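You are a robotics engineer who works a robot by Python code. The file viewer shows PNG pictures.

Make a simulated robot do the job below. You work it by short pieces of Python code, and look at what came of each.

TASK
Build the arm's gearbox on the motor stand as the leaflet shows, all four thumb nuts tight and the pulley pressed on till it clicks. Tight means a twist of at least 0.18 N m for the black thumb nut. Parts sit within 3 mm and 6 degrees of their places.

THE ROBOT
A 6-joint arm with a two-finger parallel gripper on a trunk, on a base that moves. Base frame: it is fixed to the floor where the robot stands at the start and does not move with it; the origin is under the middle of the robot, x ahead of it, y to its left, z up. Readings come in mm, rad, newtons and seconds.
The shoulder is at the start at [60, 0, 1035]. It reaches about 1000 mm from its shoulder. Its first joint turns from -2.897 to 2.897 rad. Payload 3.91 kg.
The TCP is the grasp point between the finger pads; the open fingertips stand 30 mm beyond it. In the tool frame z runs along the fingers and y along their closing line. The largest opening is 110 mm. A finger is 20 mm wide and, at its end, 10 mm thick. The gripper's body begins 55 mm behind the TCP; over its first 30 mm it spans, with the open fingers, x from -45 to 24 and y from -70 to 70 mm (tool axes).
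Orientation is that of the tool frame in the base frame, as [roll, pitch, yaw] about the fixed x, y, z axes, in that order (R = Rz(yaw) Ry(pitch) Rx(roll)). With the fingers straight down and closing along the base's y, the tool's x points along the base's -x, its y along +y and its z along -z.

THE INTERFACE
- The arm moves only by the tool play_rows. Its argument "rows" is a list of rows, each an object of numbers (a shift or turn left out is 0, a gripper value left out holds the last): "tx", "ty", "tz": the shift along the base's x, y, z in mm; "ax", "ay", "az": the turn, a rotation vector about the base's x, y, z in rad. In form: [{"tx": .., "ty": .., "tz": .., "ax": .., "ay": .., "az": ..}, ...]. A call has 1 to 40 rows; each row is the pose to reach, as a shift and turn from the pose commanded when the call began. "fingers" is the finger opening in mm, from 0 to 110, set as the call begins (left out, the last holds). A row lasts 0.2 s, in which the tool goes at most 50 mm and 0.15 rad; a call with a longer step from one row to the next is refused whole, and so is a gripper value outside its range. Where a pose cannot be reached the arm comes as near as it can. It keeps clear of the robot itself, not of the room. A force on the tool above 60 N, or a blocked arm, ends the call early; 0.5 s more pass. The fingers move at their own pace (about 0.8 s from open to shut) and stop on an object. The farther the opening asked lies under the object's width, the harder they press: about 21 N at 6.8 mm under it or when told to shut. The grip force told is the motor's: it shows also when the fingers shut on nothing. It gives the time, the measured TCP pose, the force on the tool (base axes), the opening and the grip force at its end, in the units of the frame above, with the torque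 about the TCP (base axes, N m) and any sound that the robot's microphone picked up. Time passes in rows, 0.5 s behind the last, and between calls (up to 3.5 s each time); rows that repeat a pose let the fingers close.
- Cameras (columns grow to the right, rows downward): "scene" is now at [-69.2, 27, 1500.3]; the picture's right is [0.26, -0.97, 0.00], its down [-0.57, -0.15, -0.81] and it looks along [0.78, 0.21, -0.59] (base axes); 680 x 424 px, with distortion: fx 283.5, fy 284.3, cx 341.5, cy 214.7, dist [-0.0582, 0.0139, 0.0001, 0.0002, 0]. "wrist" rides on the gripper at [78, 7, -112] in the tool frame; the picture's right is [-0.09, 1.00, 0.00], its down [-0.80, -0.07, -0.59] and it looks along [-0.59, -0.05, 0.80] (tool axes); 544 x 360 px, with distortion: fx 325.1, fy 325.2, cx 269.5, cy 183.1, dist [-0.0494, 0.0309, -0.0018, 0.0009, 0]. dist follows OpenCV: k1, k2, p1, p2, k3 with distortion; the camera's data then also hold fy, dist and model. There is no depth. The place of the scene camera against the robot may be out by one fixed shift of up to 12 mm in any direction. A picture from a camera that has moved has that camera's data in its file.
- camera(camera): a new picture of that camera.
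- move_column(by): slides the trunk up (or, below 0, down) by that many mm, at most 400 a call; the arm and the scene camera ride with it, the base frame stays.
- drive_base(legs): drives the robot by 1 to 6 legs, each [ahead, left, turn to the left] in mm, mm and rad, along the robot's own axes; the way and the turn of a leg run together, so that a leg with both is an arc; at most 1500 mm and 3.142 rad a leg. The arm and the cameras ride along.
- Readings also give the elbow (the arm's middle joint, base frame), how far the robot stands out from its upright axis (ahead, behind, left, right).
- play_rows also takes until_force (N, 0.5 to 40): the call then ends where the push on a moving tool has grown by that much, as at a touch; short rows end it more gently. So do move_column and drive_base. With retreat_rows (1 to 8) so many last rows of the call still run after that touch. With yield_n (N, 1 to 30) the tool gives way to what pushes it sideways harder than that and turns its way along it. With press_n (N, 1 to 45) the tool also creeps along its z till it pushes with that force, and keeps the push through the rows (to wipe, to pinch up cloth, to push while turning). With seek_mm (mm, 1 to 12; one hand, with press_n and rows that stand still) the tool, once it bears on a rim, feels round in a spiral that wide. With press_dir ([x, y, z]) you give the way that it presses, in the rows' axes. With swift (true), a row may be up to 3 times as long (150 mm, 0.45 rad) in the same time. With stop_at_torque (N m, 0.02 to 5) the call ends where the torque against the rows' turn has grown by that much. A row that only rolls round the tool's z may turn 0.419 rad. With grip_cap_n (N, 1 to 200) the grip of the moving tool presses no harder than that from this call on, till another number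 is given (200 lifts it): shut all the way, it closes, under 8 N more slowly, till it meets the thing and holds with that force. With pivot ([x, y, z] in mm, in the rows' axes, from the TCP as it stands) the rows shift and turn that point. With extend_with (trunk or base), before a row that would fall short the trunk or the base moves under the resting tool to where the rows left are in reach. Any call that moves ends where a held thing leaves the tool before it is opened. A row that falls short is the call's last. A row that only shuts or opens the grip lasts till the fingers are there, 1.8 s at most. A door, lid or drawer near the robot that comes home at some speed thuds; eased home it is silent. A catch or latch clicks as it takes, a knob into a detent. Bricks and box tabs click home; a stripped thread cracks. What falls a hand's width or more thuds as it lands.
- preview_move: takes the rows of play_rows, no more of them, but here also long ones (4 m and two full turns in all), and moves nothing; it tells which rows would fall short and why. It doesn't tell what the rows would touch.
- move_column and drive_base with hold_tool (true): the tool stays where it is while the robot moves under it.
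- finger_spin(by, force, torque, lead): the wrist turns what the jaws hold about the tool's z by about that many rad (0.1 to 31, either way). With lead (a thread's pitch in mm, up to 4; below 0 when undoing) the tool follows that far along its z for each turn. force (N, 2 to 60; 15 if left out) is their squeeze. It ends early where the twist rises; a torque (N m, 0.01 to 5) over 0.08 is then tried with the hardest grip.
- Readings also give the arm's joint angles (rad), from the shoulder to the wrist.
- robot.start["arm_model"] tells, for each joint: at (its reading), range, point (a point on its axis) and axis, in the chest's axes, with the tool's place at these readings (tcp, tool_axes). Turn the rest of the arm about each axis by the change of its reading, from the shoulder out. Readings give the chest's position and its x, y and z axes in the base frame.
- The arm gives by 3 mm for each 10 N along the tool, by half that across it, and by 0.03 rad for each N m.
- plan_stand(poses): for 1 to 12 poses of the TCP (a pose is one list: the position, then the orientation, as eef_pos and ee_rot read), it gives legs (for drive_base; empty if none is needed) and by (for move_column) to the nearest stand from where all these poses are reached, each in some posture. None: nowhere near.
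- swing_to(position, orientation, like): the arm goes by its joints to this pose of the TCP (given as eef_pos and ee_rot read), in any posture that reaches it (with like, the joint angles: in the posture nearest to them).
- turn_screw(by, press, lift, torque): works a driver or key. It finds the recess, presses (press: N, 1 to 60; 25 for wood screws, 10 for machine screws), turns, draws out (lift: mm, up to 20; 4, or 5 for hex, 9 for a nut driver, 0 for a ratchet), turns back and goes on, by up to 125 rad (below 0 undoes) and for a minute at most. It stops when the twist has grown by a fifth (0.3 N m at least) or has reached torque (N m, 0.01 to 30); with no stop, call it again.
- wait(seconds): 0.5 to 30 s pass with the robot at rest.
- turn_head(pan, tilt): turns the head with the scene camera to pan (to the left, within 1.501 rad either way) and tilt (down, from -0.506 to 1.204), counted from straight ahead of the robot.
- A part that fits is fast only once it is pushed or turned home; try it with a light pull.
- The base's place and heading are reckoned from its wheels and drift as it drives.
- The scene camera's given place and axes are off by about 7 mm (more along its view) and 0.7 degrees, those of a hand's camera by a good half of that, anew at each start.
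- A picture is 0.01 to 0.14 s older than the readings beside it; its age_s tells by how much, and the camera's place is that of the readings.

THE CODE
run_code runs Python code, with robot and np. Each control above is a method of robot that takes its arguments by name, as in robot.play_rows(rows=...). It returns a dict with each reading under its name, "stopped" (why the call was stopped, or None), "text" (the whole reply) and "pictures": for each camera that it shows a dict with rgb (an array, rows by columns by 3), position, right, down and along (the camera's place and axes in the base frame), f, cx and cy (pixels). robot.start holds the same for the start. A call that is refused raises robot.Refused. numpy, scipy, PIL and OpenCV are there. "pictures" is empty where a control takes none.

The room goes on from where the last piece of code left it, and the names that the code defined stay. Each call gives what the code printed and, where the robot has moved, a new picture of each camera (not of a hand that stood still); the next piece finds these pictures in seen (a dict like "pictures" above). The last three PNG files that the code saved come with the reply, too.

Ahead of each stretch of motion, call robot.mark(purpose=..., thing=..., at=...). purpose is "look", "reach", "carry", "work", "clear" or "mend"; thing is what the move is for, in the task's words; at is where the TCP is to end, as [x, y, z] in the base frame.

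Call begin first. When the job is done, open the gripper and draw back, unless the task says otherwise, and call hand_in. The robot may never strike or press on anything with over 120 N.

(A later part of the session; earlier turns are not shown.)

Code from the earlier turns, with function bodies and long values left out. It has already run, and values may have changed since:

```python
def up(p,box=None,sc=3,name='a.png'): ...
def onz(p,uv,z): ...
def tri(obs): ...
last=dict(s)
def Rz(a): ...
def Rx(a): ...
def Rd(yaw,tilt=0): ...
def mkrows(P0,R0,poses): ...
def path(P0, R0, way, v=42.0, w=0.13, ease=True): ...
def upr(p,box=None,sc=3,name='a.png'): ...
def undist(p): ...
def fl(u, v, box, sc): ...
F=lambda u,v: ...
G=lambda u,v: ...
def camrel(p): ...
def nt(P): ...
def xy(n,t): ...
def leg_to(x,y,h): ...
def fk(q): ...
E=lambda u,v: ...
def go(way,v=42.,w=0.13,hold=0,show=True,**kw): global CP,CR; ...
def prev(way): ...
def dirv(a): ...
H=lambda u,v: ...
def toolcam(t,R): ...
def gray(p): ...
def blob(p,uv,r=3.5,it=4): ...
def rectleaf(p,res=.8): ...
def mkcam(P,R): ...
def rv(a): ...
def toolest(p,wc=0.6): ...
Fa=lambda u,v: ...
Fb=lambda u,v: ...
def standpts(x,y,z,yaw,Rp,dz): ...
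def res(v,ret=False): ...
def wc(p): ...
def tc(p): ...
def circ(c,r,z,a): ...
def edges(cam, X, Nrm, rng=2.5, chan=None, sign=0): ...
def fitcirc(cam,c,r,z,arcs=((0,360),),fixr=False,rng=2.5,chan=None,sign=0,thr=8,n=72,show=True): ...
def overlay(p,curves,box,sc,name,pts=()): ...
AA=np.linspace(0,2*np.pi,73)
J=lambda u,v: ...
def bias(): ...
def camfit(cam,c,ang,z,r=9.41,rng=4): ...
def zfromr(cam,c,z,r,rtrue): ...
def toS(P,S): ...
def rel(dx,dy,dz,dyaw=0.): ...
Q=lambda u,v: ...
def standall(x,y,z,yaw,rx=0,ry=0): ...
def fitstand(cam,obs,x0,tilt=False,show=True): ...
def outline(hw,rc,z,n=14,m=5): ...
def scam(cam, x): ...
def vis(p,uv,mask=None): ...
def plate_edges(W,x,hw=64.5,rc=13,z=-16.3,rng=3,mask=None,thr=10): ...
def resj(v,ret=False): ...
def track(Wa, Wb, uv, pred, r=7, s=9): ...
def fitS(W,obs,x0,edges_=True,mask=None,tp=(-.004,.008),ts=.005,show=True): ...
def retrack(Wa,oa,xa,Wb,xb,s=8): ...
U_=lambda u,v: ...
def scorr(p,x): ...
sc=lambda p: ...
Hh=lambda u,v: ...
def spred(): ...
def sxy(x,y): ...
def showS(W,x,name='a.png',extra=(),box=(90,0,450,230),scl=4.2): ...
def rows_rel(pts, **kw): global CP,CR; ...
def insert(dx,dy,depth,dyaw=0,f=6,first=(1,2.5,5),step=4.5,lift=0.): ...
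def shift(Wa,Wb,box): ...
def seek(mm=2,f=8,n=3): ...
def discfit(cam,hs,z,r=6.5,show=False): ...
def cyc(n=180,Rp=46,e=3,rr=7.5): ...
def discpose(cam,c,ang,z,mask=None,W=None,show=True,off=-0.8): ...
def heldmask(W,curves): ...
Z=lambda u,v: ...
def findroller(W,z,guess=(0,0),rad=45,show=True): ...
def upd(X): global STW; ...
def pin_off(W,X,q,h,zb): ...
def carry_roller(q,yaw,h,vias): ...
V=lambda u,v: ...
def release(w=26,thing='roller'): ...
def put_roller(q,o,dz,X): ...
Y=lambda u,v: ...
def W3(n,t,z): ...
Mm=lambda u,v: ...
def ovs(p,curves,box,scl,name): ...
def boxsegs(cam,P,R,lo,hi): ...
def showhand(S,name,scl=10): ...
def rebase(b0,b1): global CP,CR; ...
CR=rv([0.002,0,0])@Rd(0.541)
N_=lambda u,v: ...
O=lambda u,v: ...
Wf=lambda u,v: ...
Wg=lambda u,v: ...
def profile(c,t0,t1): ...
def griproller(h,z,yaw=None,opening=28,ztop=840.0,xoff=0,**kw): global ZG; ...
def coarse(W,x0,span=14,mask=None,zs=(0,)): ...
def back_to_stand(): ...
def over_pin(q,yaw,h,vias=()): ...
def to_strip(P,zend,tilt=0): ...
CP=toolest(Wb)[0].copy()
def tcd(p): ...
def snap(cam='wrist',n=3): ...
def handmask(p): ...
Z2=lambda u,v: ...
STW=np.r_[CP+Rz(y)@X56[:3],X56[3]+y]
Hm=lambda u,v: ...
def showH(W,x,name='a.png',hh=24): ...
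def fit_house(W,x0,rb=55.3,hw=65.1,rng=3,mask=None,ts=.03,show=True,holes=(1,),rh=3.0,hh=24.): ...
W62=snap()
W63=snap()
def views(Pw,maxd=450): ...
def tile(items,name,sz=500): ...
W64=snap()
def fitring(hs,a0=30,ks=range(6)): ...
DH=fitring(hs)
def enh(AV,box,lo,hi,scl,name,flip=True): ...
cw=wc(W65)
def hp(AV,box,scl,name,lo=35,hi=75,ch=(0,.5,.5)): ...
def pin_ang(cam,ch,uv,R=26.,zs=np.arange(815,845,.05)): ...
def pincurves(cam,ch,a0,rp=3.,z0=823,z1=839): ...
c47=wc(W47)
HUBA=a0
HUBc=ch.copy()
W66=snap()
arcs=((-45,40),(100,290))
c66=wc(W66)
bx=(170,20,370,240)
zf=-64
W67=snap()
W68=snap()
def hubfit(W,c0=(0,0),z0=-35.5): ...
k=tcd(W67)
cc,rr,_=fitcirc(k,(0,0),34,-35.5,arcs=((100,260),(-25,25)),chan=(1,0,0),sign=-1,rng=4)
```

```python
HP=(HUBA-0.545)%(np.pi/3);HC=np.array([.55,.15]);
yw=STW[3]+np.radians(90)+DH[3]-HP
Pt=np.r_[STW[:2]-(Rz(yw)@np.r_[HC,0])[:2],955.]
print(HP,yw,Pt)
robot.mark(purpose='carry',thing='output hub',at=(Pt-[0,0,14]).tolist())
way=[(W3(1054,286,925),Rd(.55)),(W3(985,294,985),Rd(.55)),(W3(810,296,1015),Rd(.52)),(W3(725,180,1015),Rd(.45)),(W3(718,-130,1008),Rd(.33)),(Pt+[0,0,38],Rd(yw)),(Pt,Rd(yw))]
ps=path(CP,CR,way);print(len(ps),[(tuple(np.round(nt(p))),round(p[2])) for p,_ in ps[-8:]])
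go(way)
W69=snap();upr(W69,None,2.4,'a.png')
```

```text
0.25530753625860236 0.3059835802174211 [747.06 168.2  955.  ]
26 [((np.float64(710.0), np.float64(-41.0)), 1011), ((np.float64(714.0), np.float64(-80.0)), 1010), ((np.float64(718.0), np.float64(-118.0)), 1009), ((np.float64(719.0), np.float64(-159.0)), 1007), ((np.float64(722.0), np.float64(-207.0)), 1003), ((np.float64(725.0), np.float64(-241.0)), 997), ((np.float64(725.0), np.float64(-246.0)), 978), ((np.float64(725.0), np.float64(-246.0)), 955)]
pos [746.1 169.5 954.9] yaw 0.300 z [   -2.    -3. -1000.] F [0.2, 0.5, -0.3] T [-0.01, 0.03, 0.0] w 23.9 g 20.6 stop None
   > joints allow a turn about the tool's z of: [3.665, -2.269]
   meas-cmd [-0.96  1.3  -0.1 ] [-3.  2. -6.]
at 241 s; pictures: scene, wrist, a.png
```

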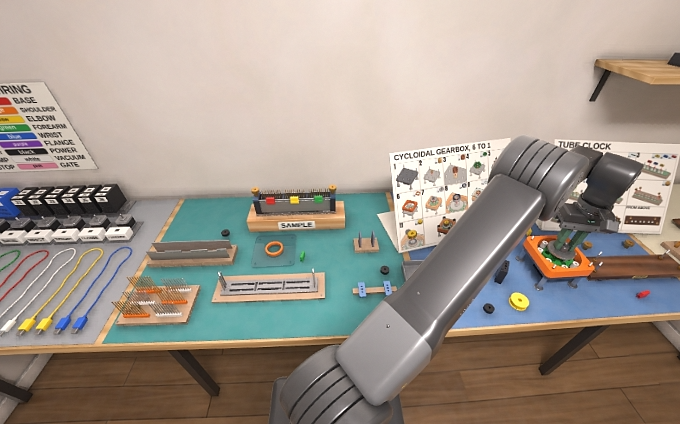

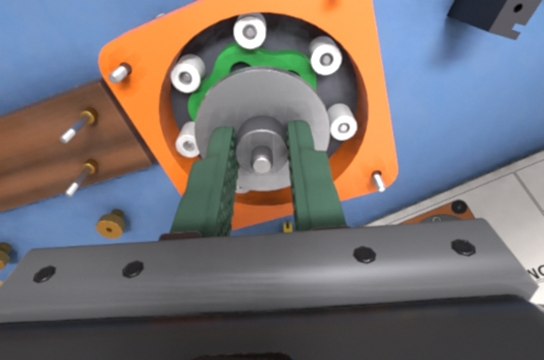

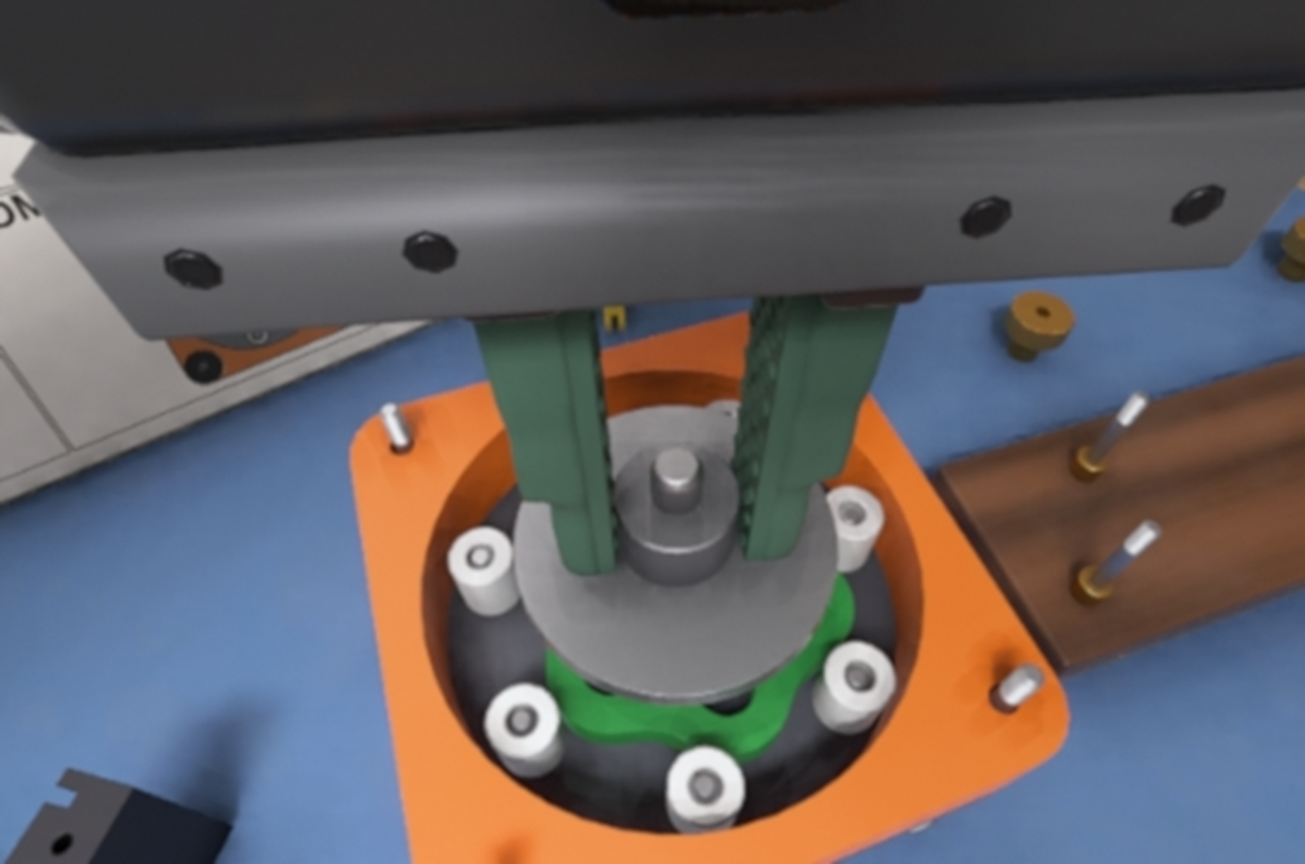

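```python
bx=(0,0,544,360)
obs={3:fl(480,556,bx,2.4),4:fl(521,720,bx,2.4),5:fl(705,787,bx,2.4),6:fl(860,677,bx,2.4),0:fl(853,514,bx,2.4),9:fl(389,411,bx,2.4),11:fl(1030,678,bx,2.4)}
X=fitS(W69,obs,spred(),edges_=False)
hc,hz=hubfit(W69)
XHo=fit_house(W69,np.r_[X[:2],X[2]+8,X[3]],holes=(0,),mask=heldmask(W69,[circ(hc,35,hz,AA),circ(hc,35,hz-6,AA)]))
showS(W69,X,'a.png',box=(90,0,410,220),scl=4.5)
```

```text
stand [  0.97  -0.05 -55.93] mrad [-1316.7    -9.4   -10.3] pts [-0.2 -0.1 -0.1 -0.1  0.1  0.1  0.5 -0.3  0.4 -0.2 -0.   0.3 -1.9  0.4] edges 0
circ c [0.6  0.02] r 34.03 z -35.5 n 41/48 rms 0.25
(array([0.37, 0.05]), np.float64(-35.06954253042464))
housing [  1.12   0.61 -48.39] mrad [-1312.1     0.5    -4.1] [(0, 22, 0.01, 0.16), (1, 46, 0.03, 0.05), (3, 23, 0.03, 0.18), (4, 8, -0.01, 0.04)] sd [0.03 0.05 0.07 0.97 1.66 1.83]
at 241 s; pictures: a.png
```

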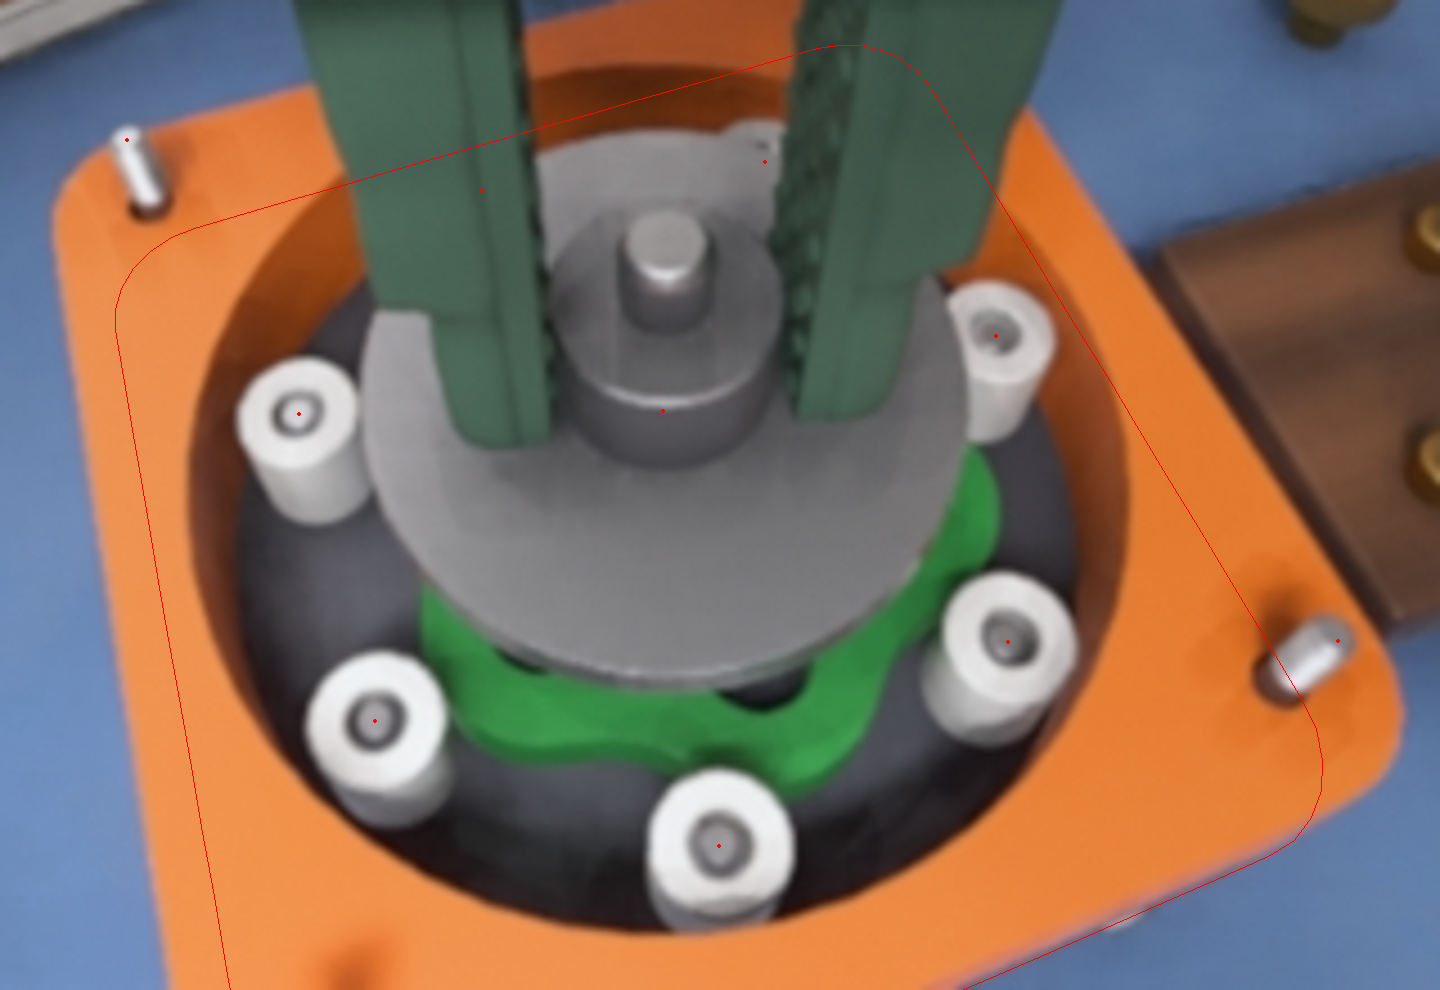

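```python
X69=X
r=insert(0.35,-0.05,17,f=6,first=(2,4,6,8),step=2.5)
W70=snap();upr(W70,(90,0,410,220),4.5,'a.png')
```

```text
pos [745.6 168.7 940.7] yaw 0.301 z [   -3.    -1. -1000.] F [-1.6, 3.7, 0.8] T [0.09, 0.02, 0.04] w 23.9 g 20.9 stop stopped in row 10: the force on the tool changed by as much as was asked; the commanded pose now lies on the row's line, as far along as the tool got
   > joints allow a turn about the tool's z of: [3.665, -2.269]
   > stopped in row 10: the force on the tool changed by as much as was asked; the commanded pose now lies on the row's line, as far along as the tool got
down 14.3 of 17.0
at 244 s; pictures: scene, wrist, a.png
```

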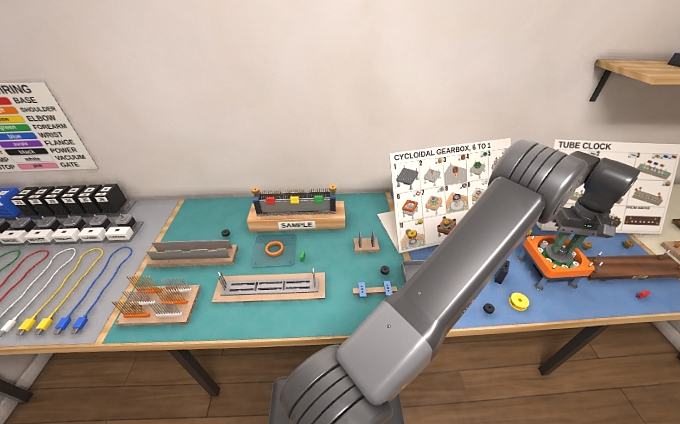

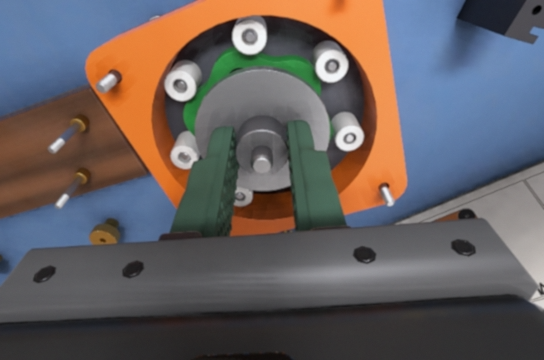

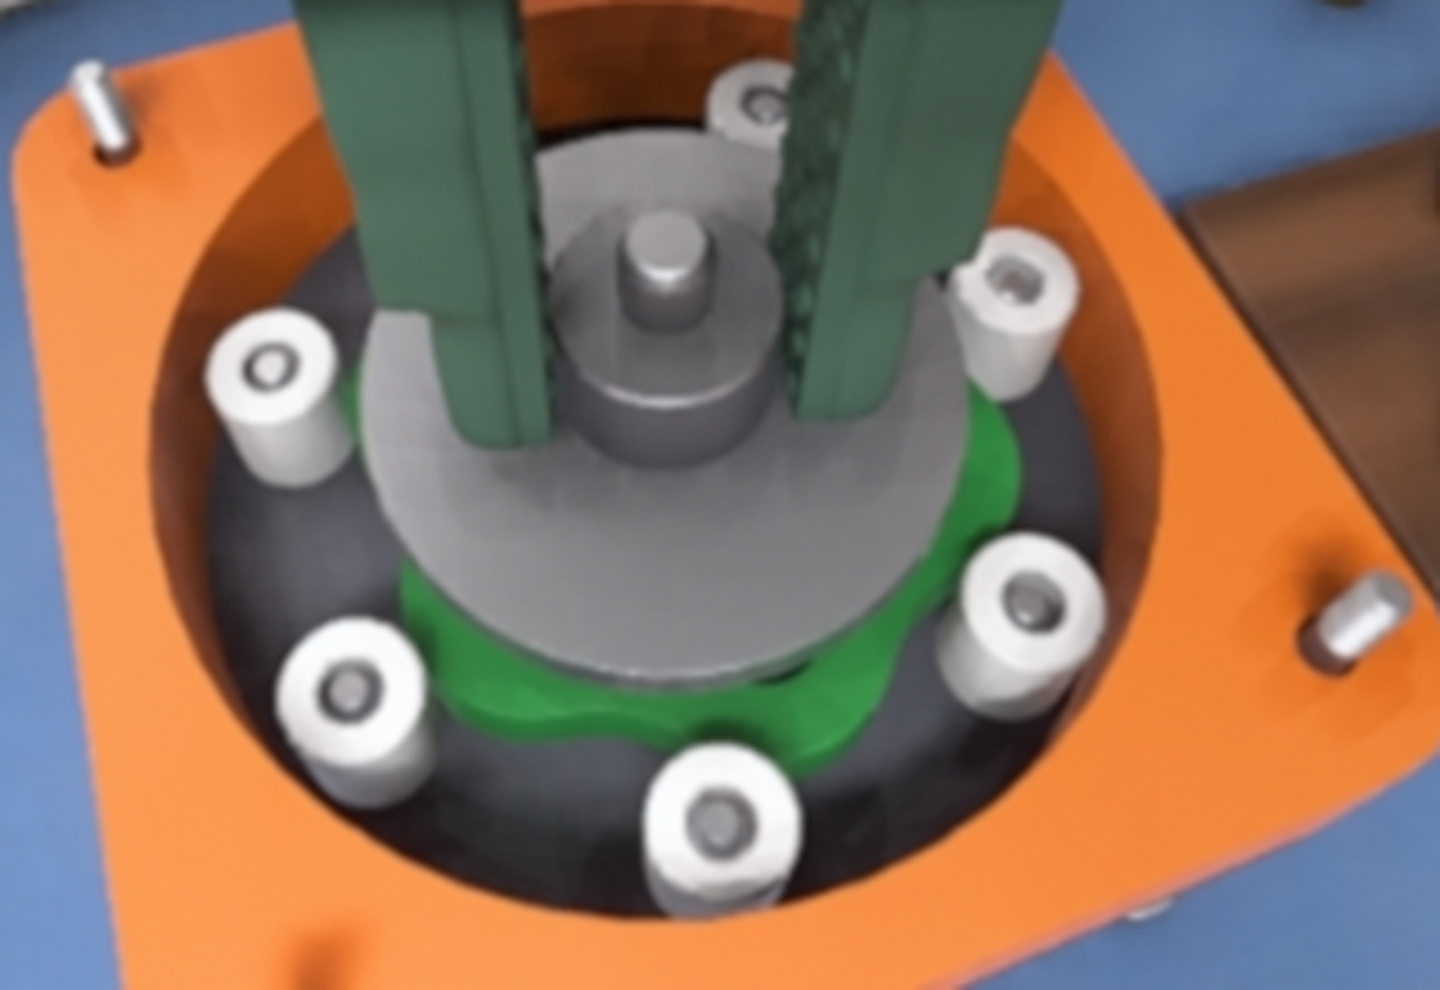

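```python
bx=(90,0,410,220)
obs={3:fl(271,368,bx,4.5),4:fl(351,691,bx,4.5),5:fl(721,823,bx,4.5),6:fl(1030,601,bx,4.5),0:fl(1012,283,bx,4.5),1:fl(765,105,bx,4.5),9:fl(87,72,bx,4.5),11:fl(1389,594,bx,4.5)}
X=fitS(W70,obs,spred(),edges_=False)
k=tcd(W70);cc,rr,_=fitcirc(k,(0.5,0),34,-35.4,arcs=((95,265),(0,18)),chan=(1,0,0),sign=-1,rng=2);o=zfromr(k,cc,-35.4,rr,33.95);print(o, o[1]-X[2])
XHo=fit_house(W70,np.r_[X[:2],X[2]+8,X[3]],holes=(0,),mask=heldmask(W70,[circ(hc,35,hz,AA),circ(hc,35,hz-6,AA)]))
for z_ in (-39,-40,-41,-42): print(z_, onz(k,fl(668,688,bx,4.5),z_)[:2]-o[0])
print(views(W3(731,-33,833),400))
```

```text
stand [  0.43   0.61 -42.46] mrad [-1311.1    -4.4    -7. ] pts [ 0.2  0.2  0.2  0.1 -0.2  0.2  0.1 -0.5  0.2 -0.1 -0.1 -0.  -0.  -0.6 -0.2  0.1] edges 0
circ c [0.65 0.15] r 34.02 z -35.4 n 38/38 rms 0.11
(array([0.48, 0.18]), np.float64(-35.08557073183026)) 7.373380351911209
housing [  0.27   1.27 -34.6 ] mrad [-1312.5    -4.2    -3.2] [(0, 22, 0.0, 0.1), (1, 44, 0.04, 0.07), (3, 23, 0.09, 0.12), (4, 9, 0.03, 0.03)] sd [0.03 0.04 0.06 0.95 1.51 1.68]
-39 [-33.75   2.92]
-40 [-33.45   2.87]
-41 [-33.15   2.82]
-42 [-32.85   2.78]
[('W56', array([514.,  77.]), 288), ('W62', array([469.,  73.]), 292), ('W63', array([504.,  95.]), 257), ('W64', array([467.,  73.]), 292)]
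at 244 s; pictures: none, as the robot has not moved
```

```python
upd(X)
bx=(0,0,544,360)
for Wk in(W62,W63,W64):
    c=wc(Wk)
    for z_ in (831,833):
        q=onz(c,fl(158,711,bx,2.4),z_) if Wk is not W63 else onz(c,fl(70,660,bx,2.4),z_)
        cc,rr,_=fitcirc(c,q,18.5,z_,chan=(1,0,0),sign=-1,rng=3,show=False);c2,r2,_=fitcirc(c,cc,12.5,z_,chan=(1,0,0),sign=1,rng=2,show=False);print(z_,nt(cc),rr,nt(c2),r2)
c2,c3=wc(W62),wc(W63)
for a_,b_ in [((355,604),(297,527)),((402,637),(353,562)),((286,795),(196,748)),((231,755),(137,700))]:
    Q_,e_=tri([(c2,fl(*a_,bx,2.4)),(c3,fl(*b_,bx,2.4))]);print(nt(Q_),Q_[2],e_)
for a_ in [(445,695),(352,830)]: print(nt(onz(c2,fl(*a_,bx,2.4),823)))
upr(W64,(345,5,520,120),7,'a.png')
```

```text
stand now [747.63 168.97 898.24] -1.0052
831 [723.64 -28.26] 18.0604214804607 [726.3  -26.53] 12.957595026806205
833 [722.99 -29.5 ] 17.910277533322322 [725.63 -27.78] 12.849951399645422
831 [723.65 -28.54] 18.018436486056107 [726.36 -27.03] 12.98467380791842
833 [722.84 -30.02] 17.839995350493407 [725.53 -28.54] 12.85278223240585
831 [722.97 -28.03] 17.95692531681727 [726.01 -27.18] 12.912724224056856
833 [722.46 -29.54] 17.852036674652517 [725.34 -28.41] 12.80576679747185
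[738.96 -97.73] 868.182647694256 [array([-0.,  0.]), array([ 0., -0.])]
[ 727.66 -113.07] 870.3986796869182 [array([-0.4,  0.3]), array([ 0.5, -0.3])]
[688.54 -91.14] 874.271021889188 [array([ 0.1, -0.2]), array([-0.2,  0.2])]
[700.51 -72.52] 867.720242804061 [array([-0.2,  0.2]), array([ 0.2, -0.3])]
[ 726.61 -113.74]
[689.17 -90.1 ]
at 244 s; pictures: a.png
```

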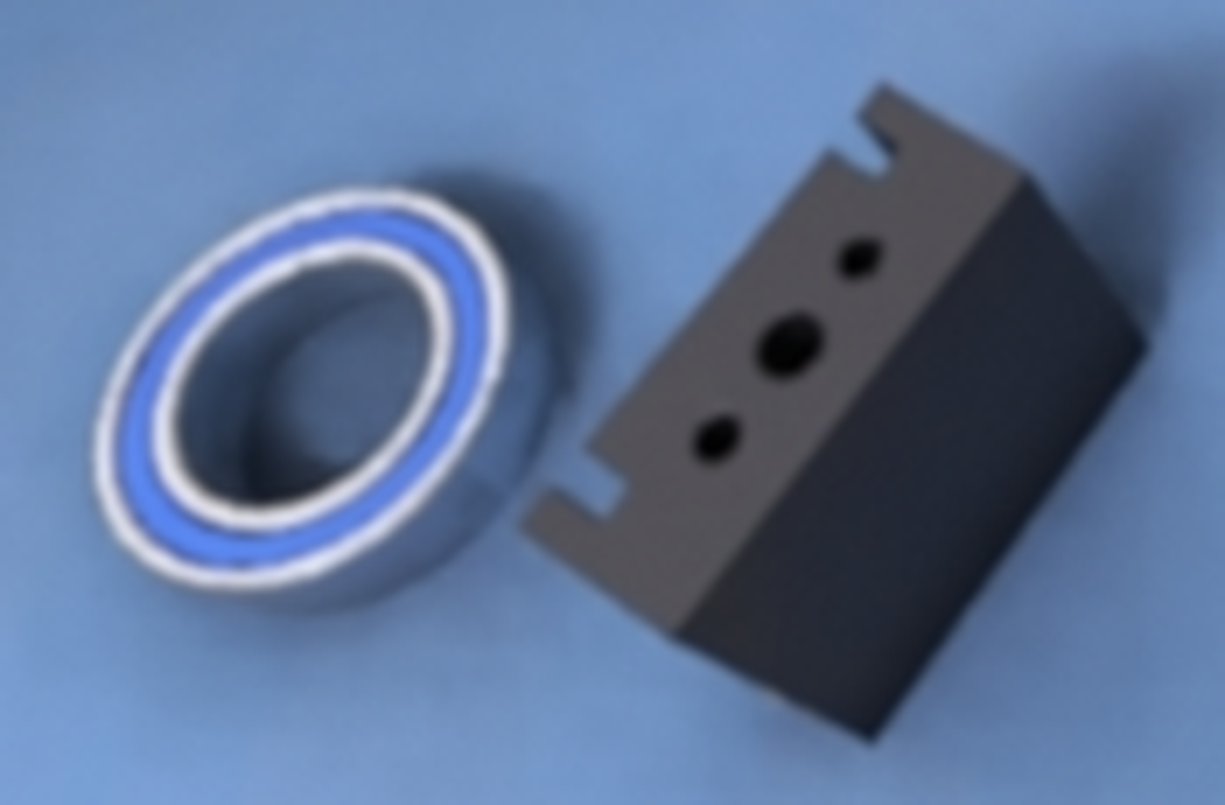

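```python
release(36,'output hub')
W71=snap();k=tcd(W71);cc,rr,_=fitcirc(k,(0.5,0),34,-35.4,arcs=((100,260),(0,18)),chan=(1,0,0),sign=-1,rng=2);print(zfromr(k,cc,-35.4,rr,33.95))
robot.mark(purpose='reach',thing='bearing',at=W3(725,-29,856).tolist())
way=[(CP+[0,0,32],CR),(W3(722,-200,985),Rd(.4)),(W3(716,-75,965),Rd(.62)),(W3(719,-30,925),Rd(.7)),(W3(722,-29,895),Rd(.7))]
go(way,fingers=50)
W72=snap();upr(W72,(170,10,370,230),5,'a.png')
```

```text
circ c [0.88 0.86] r 34.19 z -35.4 n 36/36 rms 0.10
(array([0.33, 0.93]), np.float64(-34.39263130494534))
pos [629.1 352.2 894.2] yaw 0.690 z [    3.    -4. -1000.] F [-0.2, 0.4, 0.2] T [-0.01, -0.01, -0.02] w 50.0 g 0.0 stop None
   > joints allow a turn about the tool's z of: [3.84, -2.094]
   meas-cmd [-2.28  0.81 -0.8 ] [ -4.  -3. -10.]
at 248 s; pictures: scene, wrist, a.png
```

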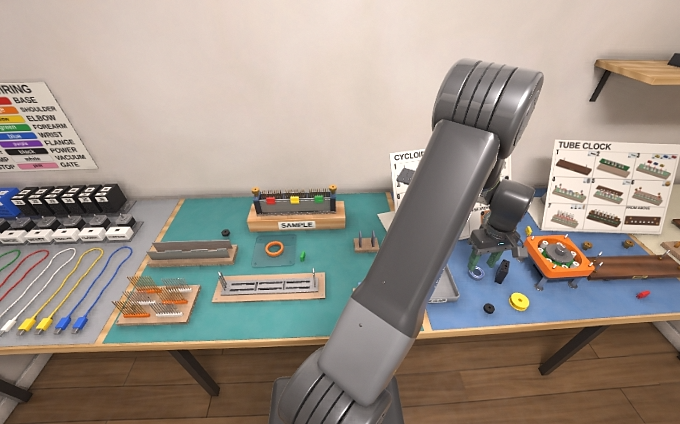

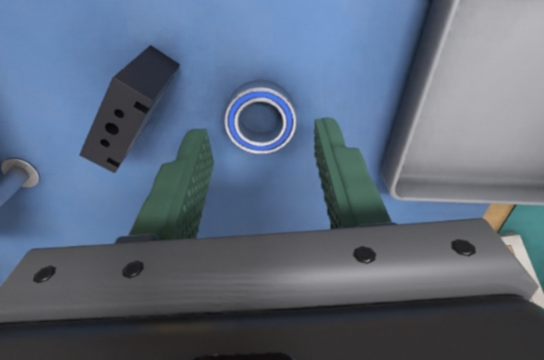

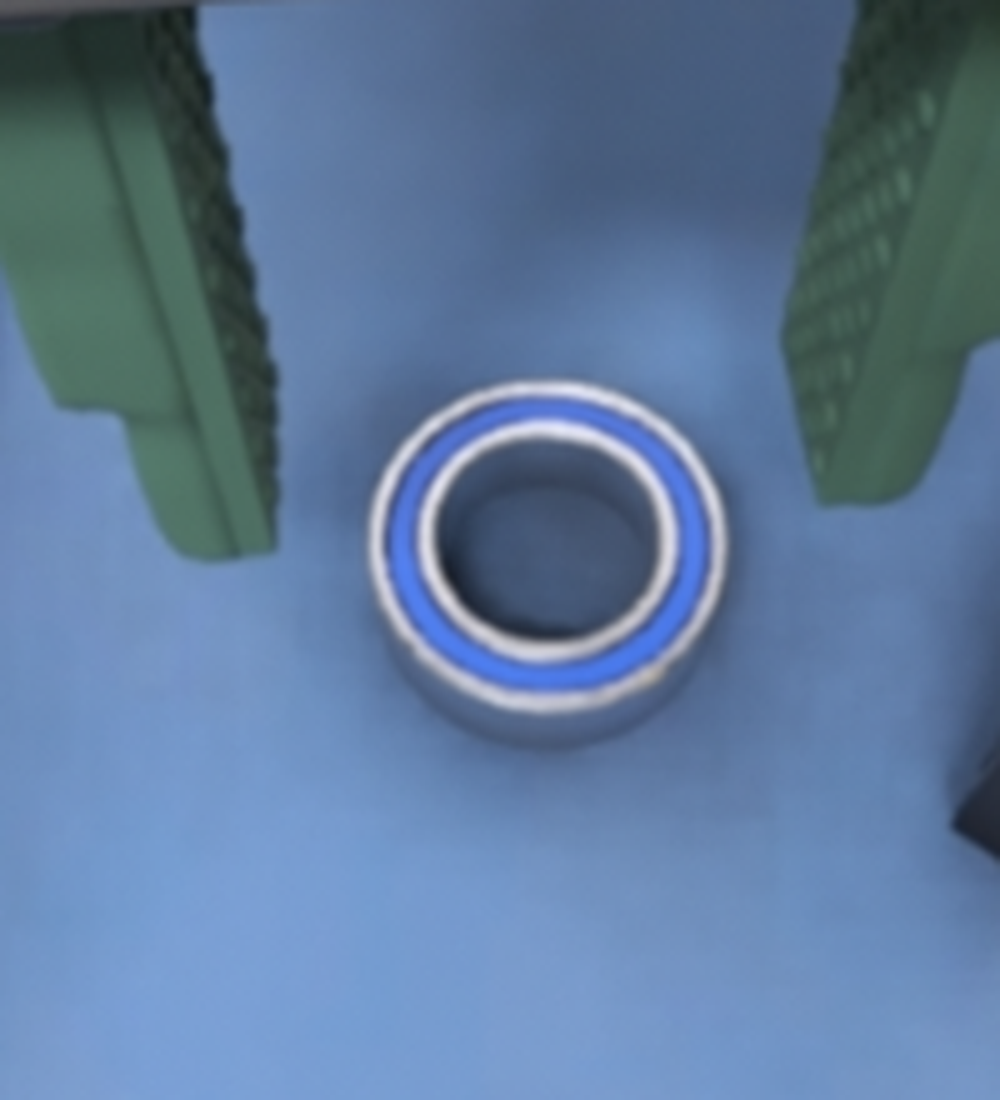

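```python
c=wc(W72);bx=(170,10,370,230)
for z_ in(833,835,837):
    out=[]
    for Wk in(W72,W62,W63,W64):
        cW=wc(Wk);q=onz(cW,{id(W72):fl(548,546,bx,5),id(W63):fl(70,660,(0,0,544,360),2.4),id(W62):fl(158,711,(0,0,544,360),2.4),id(W64):fl(161,710,(0,0,544,360),2.4)}[id(Wk)],z_)
        cc,rr,_=fitcirc(cW,q,20,z_,chan=(1,0,0),sign=-1,rng=2,show=False);out.append((np.round(nt(cc),1),round(rr,2)))
    print(z_,out)
k=tcd(W72)
for z_ in(-58,-60,-62):
    q=onz(k,fl(548,546,bx,5),z_);cc,rr,_=fitcirc(k,q,20,z_,chan=(1,0,0),sign=-1,rng=2);c2,r2,_=fitcirc(k,cc,12.5,z_,chan=(1,0,0),sign=1,rng=2)
    for zb in np.arange(z_-15,z_-9,1.): print('   ',zb,np.linalg.norm(onz(k,fl(548,749,bx,5),zb)[:2]-cc).round(2),np.linalg.norm(onz(k,fl(548,480,bx,5),zb)[:2]-cc).round(2),end=';')
    print()
```

```text
833 [(array([726.2, -29.2]), np.float64(20.62)), (array([725.7, -27.8]), np.float64(20.57)), (array([725.5, -28.4]), np.float64(20.56)), (array([725.5, -28.4]), np.float64(20.51))]
835 [(array([725.3, -29.2]), np.float64(20.38)), (array([725., -29.]), np.float64(20.4)), (array([724.7, -29.9]), np.float64(20.35)), (array([724.8, -29.6]), np.float64(20.34))]
837 [(array([724.3, -29.2]), np.float64(20.13)), (array([724.4, -30.3]), np.float64(20.22)), (array([723.9, -31.5]), np.float64(20.14)), (array([724.1, -30.9]), np.float64(20.17))]
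circ c [ 3.45 -1.59] r 20.23 z -58.0 n 72/72 rms 0.16
circ c [ 3.46 -1.58] r 12.82 z -58.0 n 72/72 rms 0.12
    -73.0 19.42 14.8;    -72.0 19.76 14.27;    -71.0 20.1 13.74;    -70.0 20.44 13.21;    -69.0 20.78 12.68;    -68.0 21.12 12.15;
circ c [ 4.42 -1.74] r 20.47 z -60.0 n 72/72 rms 0.16
circ c [ 4.43 -1.72] r 12.98 z -60.0 n 72/72 rms 0.12
    -75.0 19.71 14.88;    -74.0 20.05 14.35;    -73.0 20.39 13.82;    -72.0 20.73 13.29;    -71.0 21.07 12.76;    -70.0 21.41 12.24;
circ c [ 5.38 -1.88] r 20.71 z -62.0 n 72/72 rms 0.16
circ c [ 5.39 -1.86] r 13.13 z -62.0 n 72/72 rms 0.12
    -77.0 20.0 14.96;    -76.0 20.35 14.43;    -75.0 20.69 13.9;    -74.0 21.03 13.37;    -73.0 21.37 12.85;    -72.0 21.71 12.32;
at 248 s; pictures: none, as the robot has not moved
```

```python
go([rel(3.3,-0.8,-14),rel(3.5,-0.8,-38.3)],v=20)
W73=snap()
def brgfit(W,z0,c0=(0,0),arcs=((125,235),(-25,25))):
    k=tcd(W);cc,rr,_=fitcirc(k,c0,20.3,z0,arcs=arcs,chan=(1,0,0),sign=-1,rng=3);c2,r2,_=fitcirc(k,cc,12.9,z0,chan=(1,0,0),sign=1,rng=2)
    o=zfromr(k,cc,z0,rr,20.38);o2=zfromr(k,c2,z0,r2,12.93);print(o,o2);return cc,rr,c2,r2
brgfit(W73,-21.5)
upr(W73,(170,40,370,260),4,'a.png')
```

```text
pos [633.3 353.7 854.4] yaw 0.698 z [   -1.    -4. -1000.] F [-0.6, 0.7, 0.4] T [-0.01, 0.01, 0.01] w 50.0 g 0.1 stop None
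   > joints allow a turn about the tool's z of: [3.84, -2.094]
   meas-cmd [-1.28  0.66 -2.3 ] [-4.  1. -2.]
circ c [ 1.23 -0.55] r 20.68 z -21.5 n 32/32 rms 0.23
circ c [ 1.28 -0.57] r 13.04 z -21.5 n 72/72 rms 0.16
(array([ 0.09, -0.4 ]), np.float64(-19.601282314874524)) (array([ 0.59, -0.47]), np.float64(-20.34473757362271))
at 249 s; pictures: scene, wrist, a.png
```

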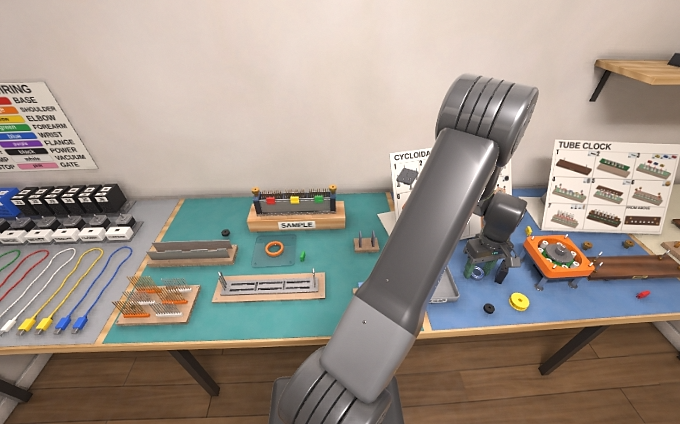

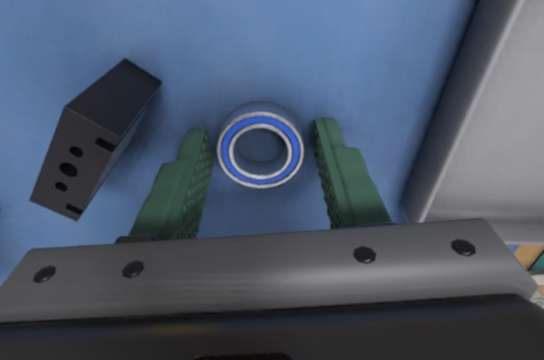

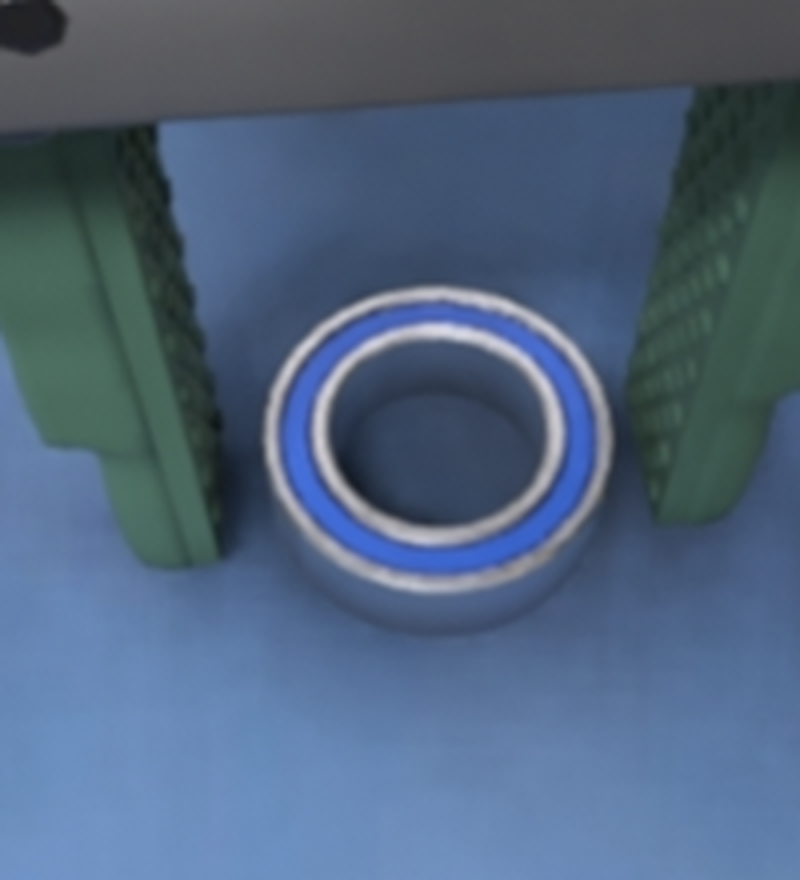

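```python
go([rel(0,0,0)],fingers=0)
assert 37<last['width']<43
yw=.5
Pt=np.r_[STW[:2]-(Rz(yw)@[.4,0,0])[:2],955.5]
robot.mark(purpose='carry',thing='bearing',at=(Pt-[0,0,18]).tolist())
way=[(CP+[0,0,50],CR),(W3(722,-60,965),Rd(.66)),(W3(724,-180,990),Rd(.55)),(Pt+[0,0,24],Rd(yw)),(Pt,Rd(yw))]
go(way)
W74=snap();upr(W74,(90,0,410,220),4.5,'a.png')
```

```text
pos [632.6 353.4 855.6] yaw 0.697 z [   -3.    -2. -1000.] F [0.5, 0.0, -0.1] T [-0.02, -0.06, -0.01] w 39.5 g 20.8 stop None
   > mean force: [0.22, 0.04, 0.26]
   > joints allow a turn about the tool's z of: [3.84, -2.094]
   meas-cmd [-1.98  0.36 -1.1 ] [-2.  3. -3.]
pos [746.2 168.6 954.2] yaw 0.493 z [    1.    -4. -1000.] F [0.4, 0.7, -0.7] T [0.04, -0.03, 0.03] w 39.4 g 21.3 stop None
   > joints allow a turn about the tool's z of: [3.84, -2.094]
   meas-cmd [-1.03  0.06 -1.3 ] [-4. -1. -7.]
at 252 s; pictures: scene, wrist, a.png
```

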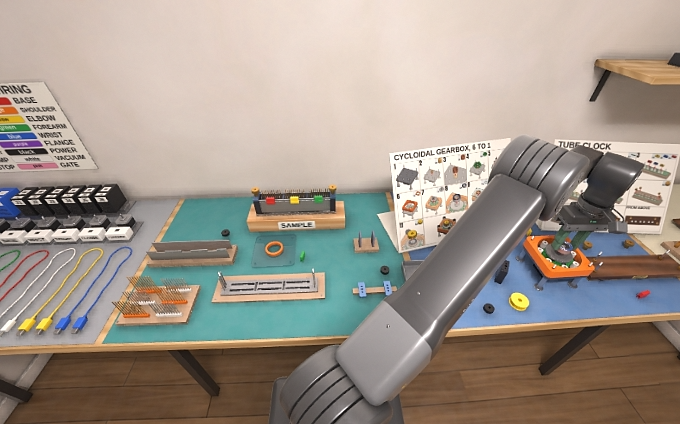

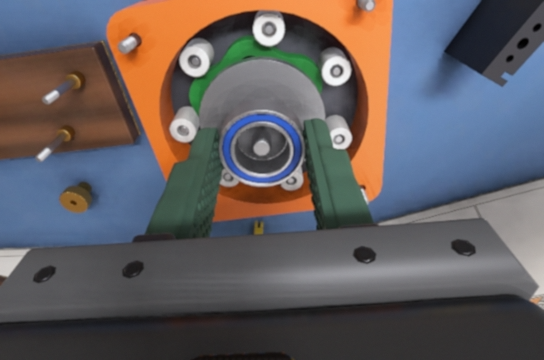

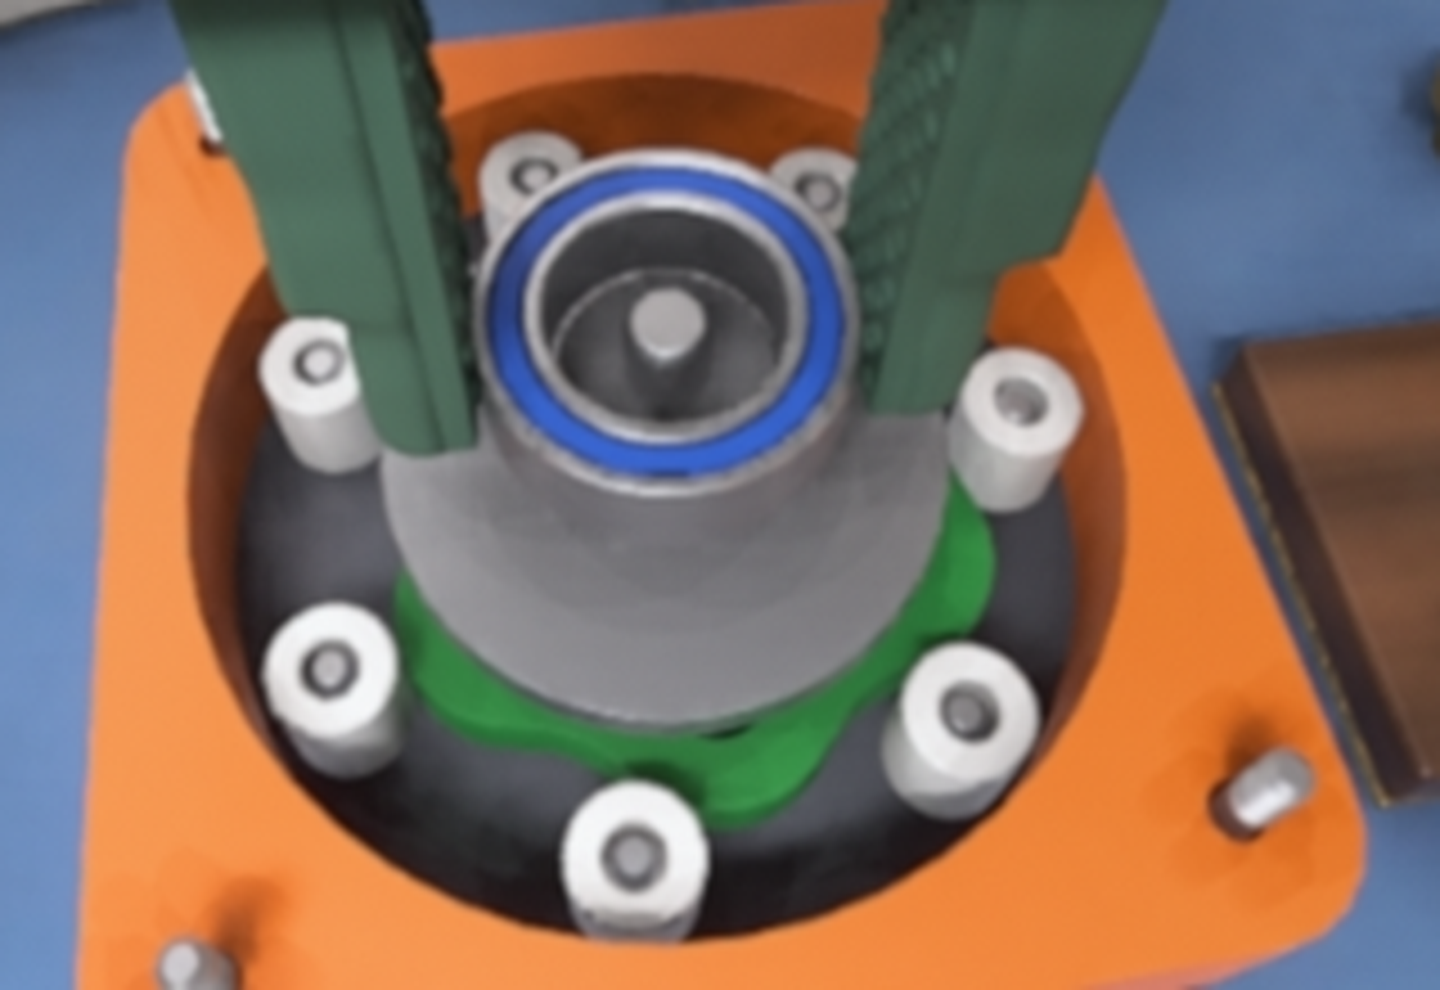

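```python
bx=(90,0,410,220)
obs={3:fl(320,361,bx,4.5),4:fl(330,668,bx,4.5),5:fl(634,857,bx,4.5),6:fl(967,712,bx,4.5),0:fl(1018,402,bx,4.5),1:fl(817,191,bx,4.5),2:fl(536,178,bx,4.5),11:fl(1290,771,bx,4.5)}
X=fitS(W74,obs,spred(),edges_=False)
k=tcd(W74)
# seal's edges give the bearing's centre
for Wk in (W73,W74):
    kk=tcd(Wk)
    for r0,sg in((18.4,1),(14.9,-1)):
        fitcirc(kk,(.4,0),r0,-20,chan=(1,0,-.6),sign=sg,rng=2)
for z_ in(X[2]+7.3,):
    cc,rr,_=fitcirc(k,X[:2],34,z_,arcs=((125,235),),chan=(0,0,1),sign=-1,rng=2,fixr=True)
cc,rr,_=fitcirc(k,X[:2],3.9,X[2]+33.3,chan=(1,1,1),sign=-1,rng=2)
kk=tcd(W70);fitcirc(kk,(.5,.15),3.9,-35.2+26,chan=(1,1,1),sign=-1,rng=2)
kk=tcd(W68);fitcirc(kk,(.5,.15),3.9,-35.2+26,chan=(1,1,1),sign=-1,rng=2);
```

```text
stand [  0.48   0.31 -57.23] mrad [-1505.1    -6.7     2.3] pts [ 0.2 -0.3  0.1  0.  -0.   0.5  0.2  0.3  0.2 -0.1 -0.5 -0.3  0.   0.  -0.4 -0.1] edges 0
circ c [ 0.3  -0.43] r 18.47 z -20.0 n 72/72 rms 0.11
circ c [ 0.37 -0.5 ] r 14.83 z -20.0 n 72/72 rms 0.15
circ c [-0.64  0.45] r 18.45 z -20.0 n 72/72 rms 0.13
circ c [-0.65  0.31] r 14.90 z -20.0 n 72/72 rms 0.17
circ c [ 0.35 -0.05] r 34.00 z -49.9 n 22/22 rms 0.09
circ c [ 0.13 -0.  ] r 3.97 z -23.9 n 72/72 rms 0.16
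circ c [0.22 0.41] r 3.91 z -9.2 n 72/72 rms 0.12
circ c [0.25 0.32] r 3.99 z -9.2 n 72/72 rms 0.14
at 252 s; pictures: none, as the robot has not moved
```

```python
r=insert(0.8,-0.3,21,f=6,first=(1,2.5,4,6),step=3)
W75=snap();upr(W75,(90,0,410,220),4.5,'a.png')
```

```text
pos [747.4 168.7 939.2] yaw 0.493 z [    1.    -4. -1000.] F [0.7, 0.5, 0.5] T [0.04, -0.02, -0.05] w 39.4 g 20.4 stop stopped in row 11: the force on the tool changed by as much as was asked; the commanded pose now lies on the row's line, as far along as the tool got
   > joints allow a turn about the tool's z of: [3.84, -2.094]
   > stopped in row 11: the force on the tool changed by as much as was asked; the commanded pose now lies on the row's line, as far along as the tool got
down 16.3 of 21.0
at 255 s; pictures: scene, wrist, a.png
```

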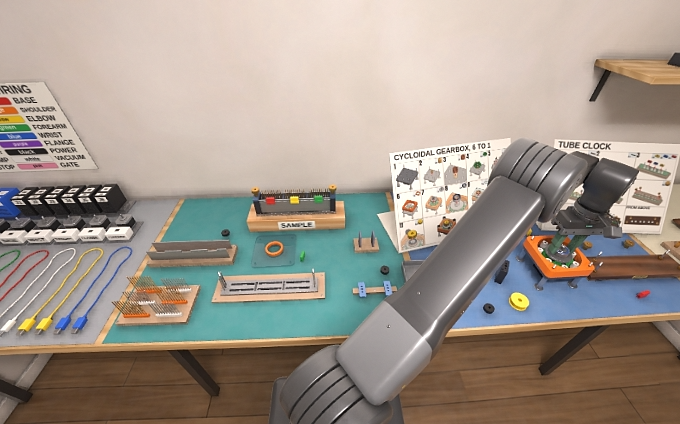

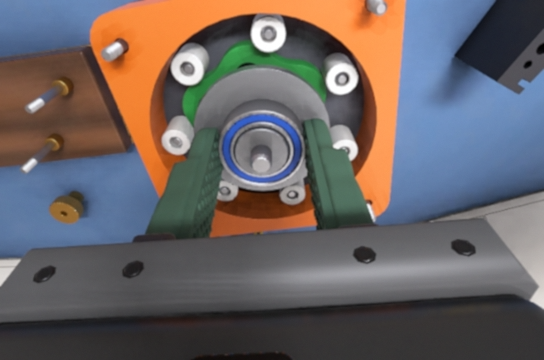

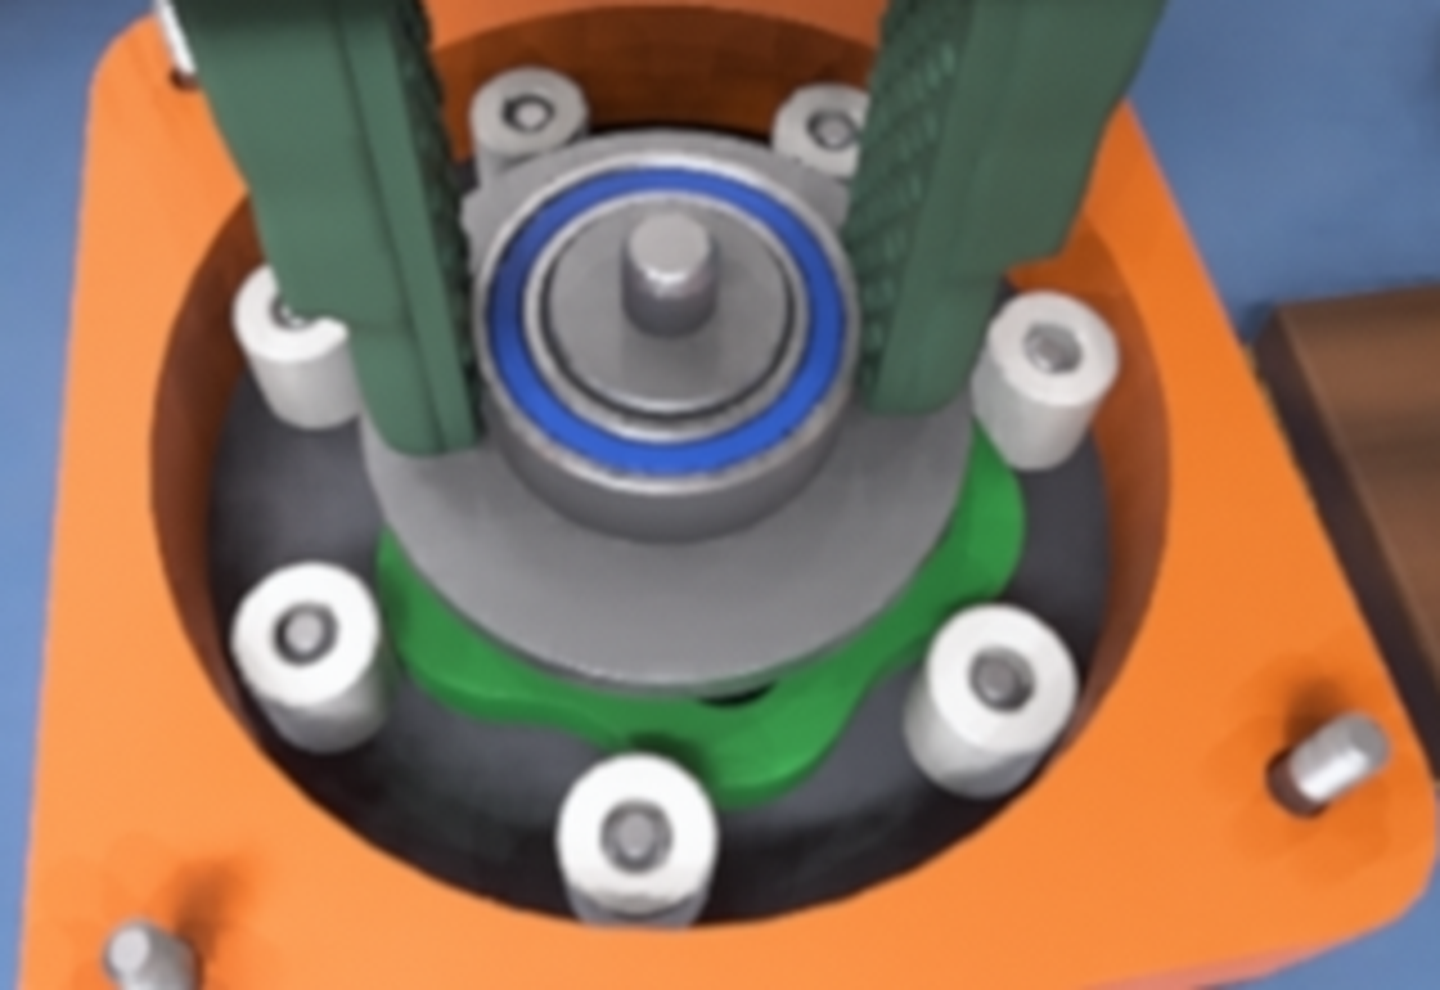

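```python
bx=(90,0,410,220)
obs={4:fl(306,632,bx,4.5),5:fl(636,836,bx,4.5),6:fl(1000,680,bx,4.5),0:fl(1052,348,bx,4.5),1:fl(833,130,bx,4.5),2:fl(530,113,bx,4.5),11:fl(1364,738,bx,4.5),10:fl(130,945,bx,4.5)}
X=fitS(W75,obs,spred(),edges_=False);upd(X)
k=tcd(W75)
cb,rb,_=fitcirc(k,(.4,0),18.4,-20,chan=(1,0,-.6),sign=1,rng=2)
cc,rr,_=fitcirc(k,X[:2],34,-34.5,arcs=((125,235),(-25,25)),chan=(0,0,1),sign=-1,rng=2)
for z_ in(-31,-32,-33,-34,-35): print(z_,np.linalg.norm(onz(k,fl(668,543,bx,4.5),z_)[:2]-cb))
print(views(W3(846,561,828),500))
S75=snap('scene',8)
up(S75,(240,220,320,280),14,'a.png')
```

```text
stand [ -0.67   0.12 -41.48] mrad [-1506.1    -5.8     3.6] pts [ 0.2  0.3 -0.1  0.7  0.4  0.6  0.6 -0.4 -0.4 -0.  -0.3 -0.4 -0.3  0.   0.1 -1.1] edges 0
stand now [747.43 168.44 897.72] -1.0061
circ c [-0.58  0.42] r 18.38 z -20.0 n 72/72 rms 0.14
circ c [-0.19  0.05] r 34.04 z -34.5 n 32/32 rms 0.18
-31 20.75718472370662
-32 20.35484092617506
-33 19.952538293700275
-34 19.55027936754697
-35 19.14806690223747
[('W25', array([465., 174.]), 312), ('W26', array([517., 224.]), 261), ('W45', array([387.,  82.]), 414)]
at 255 s; pictures: a.png
```

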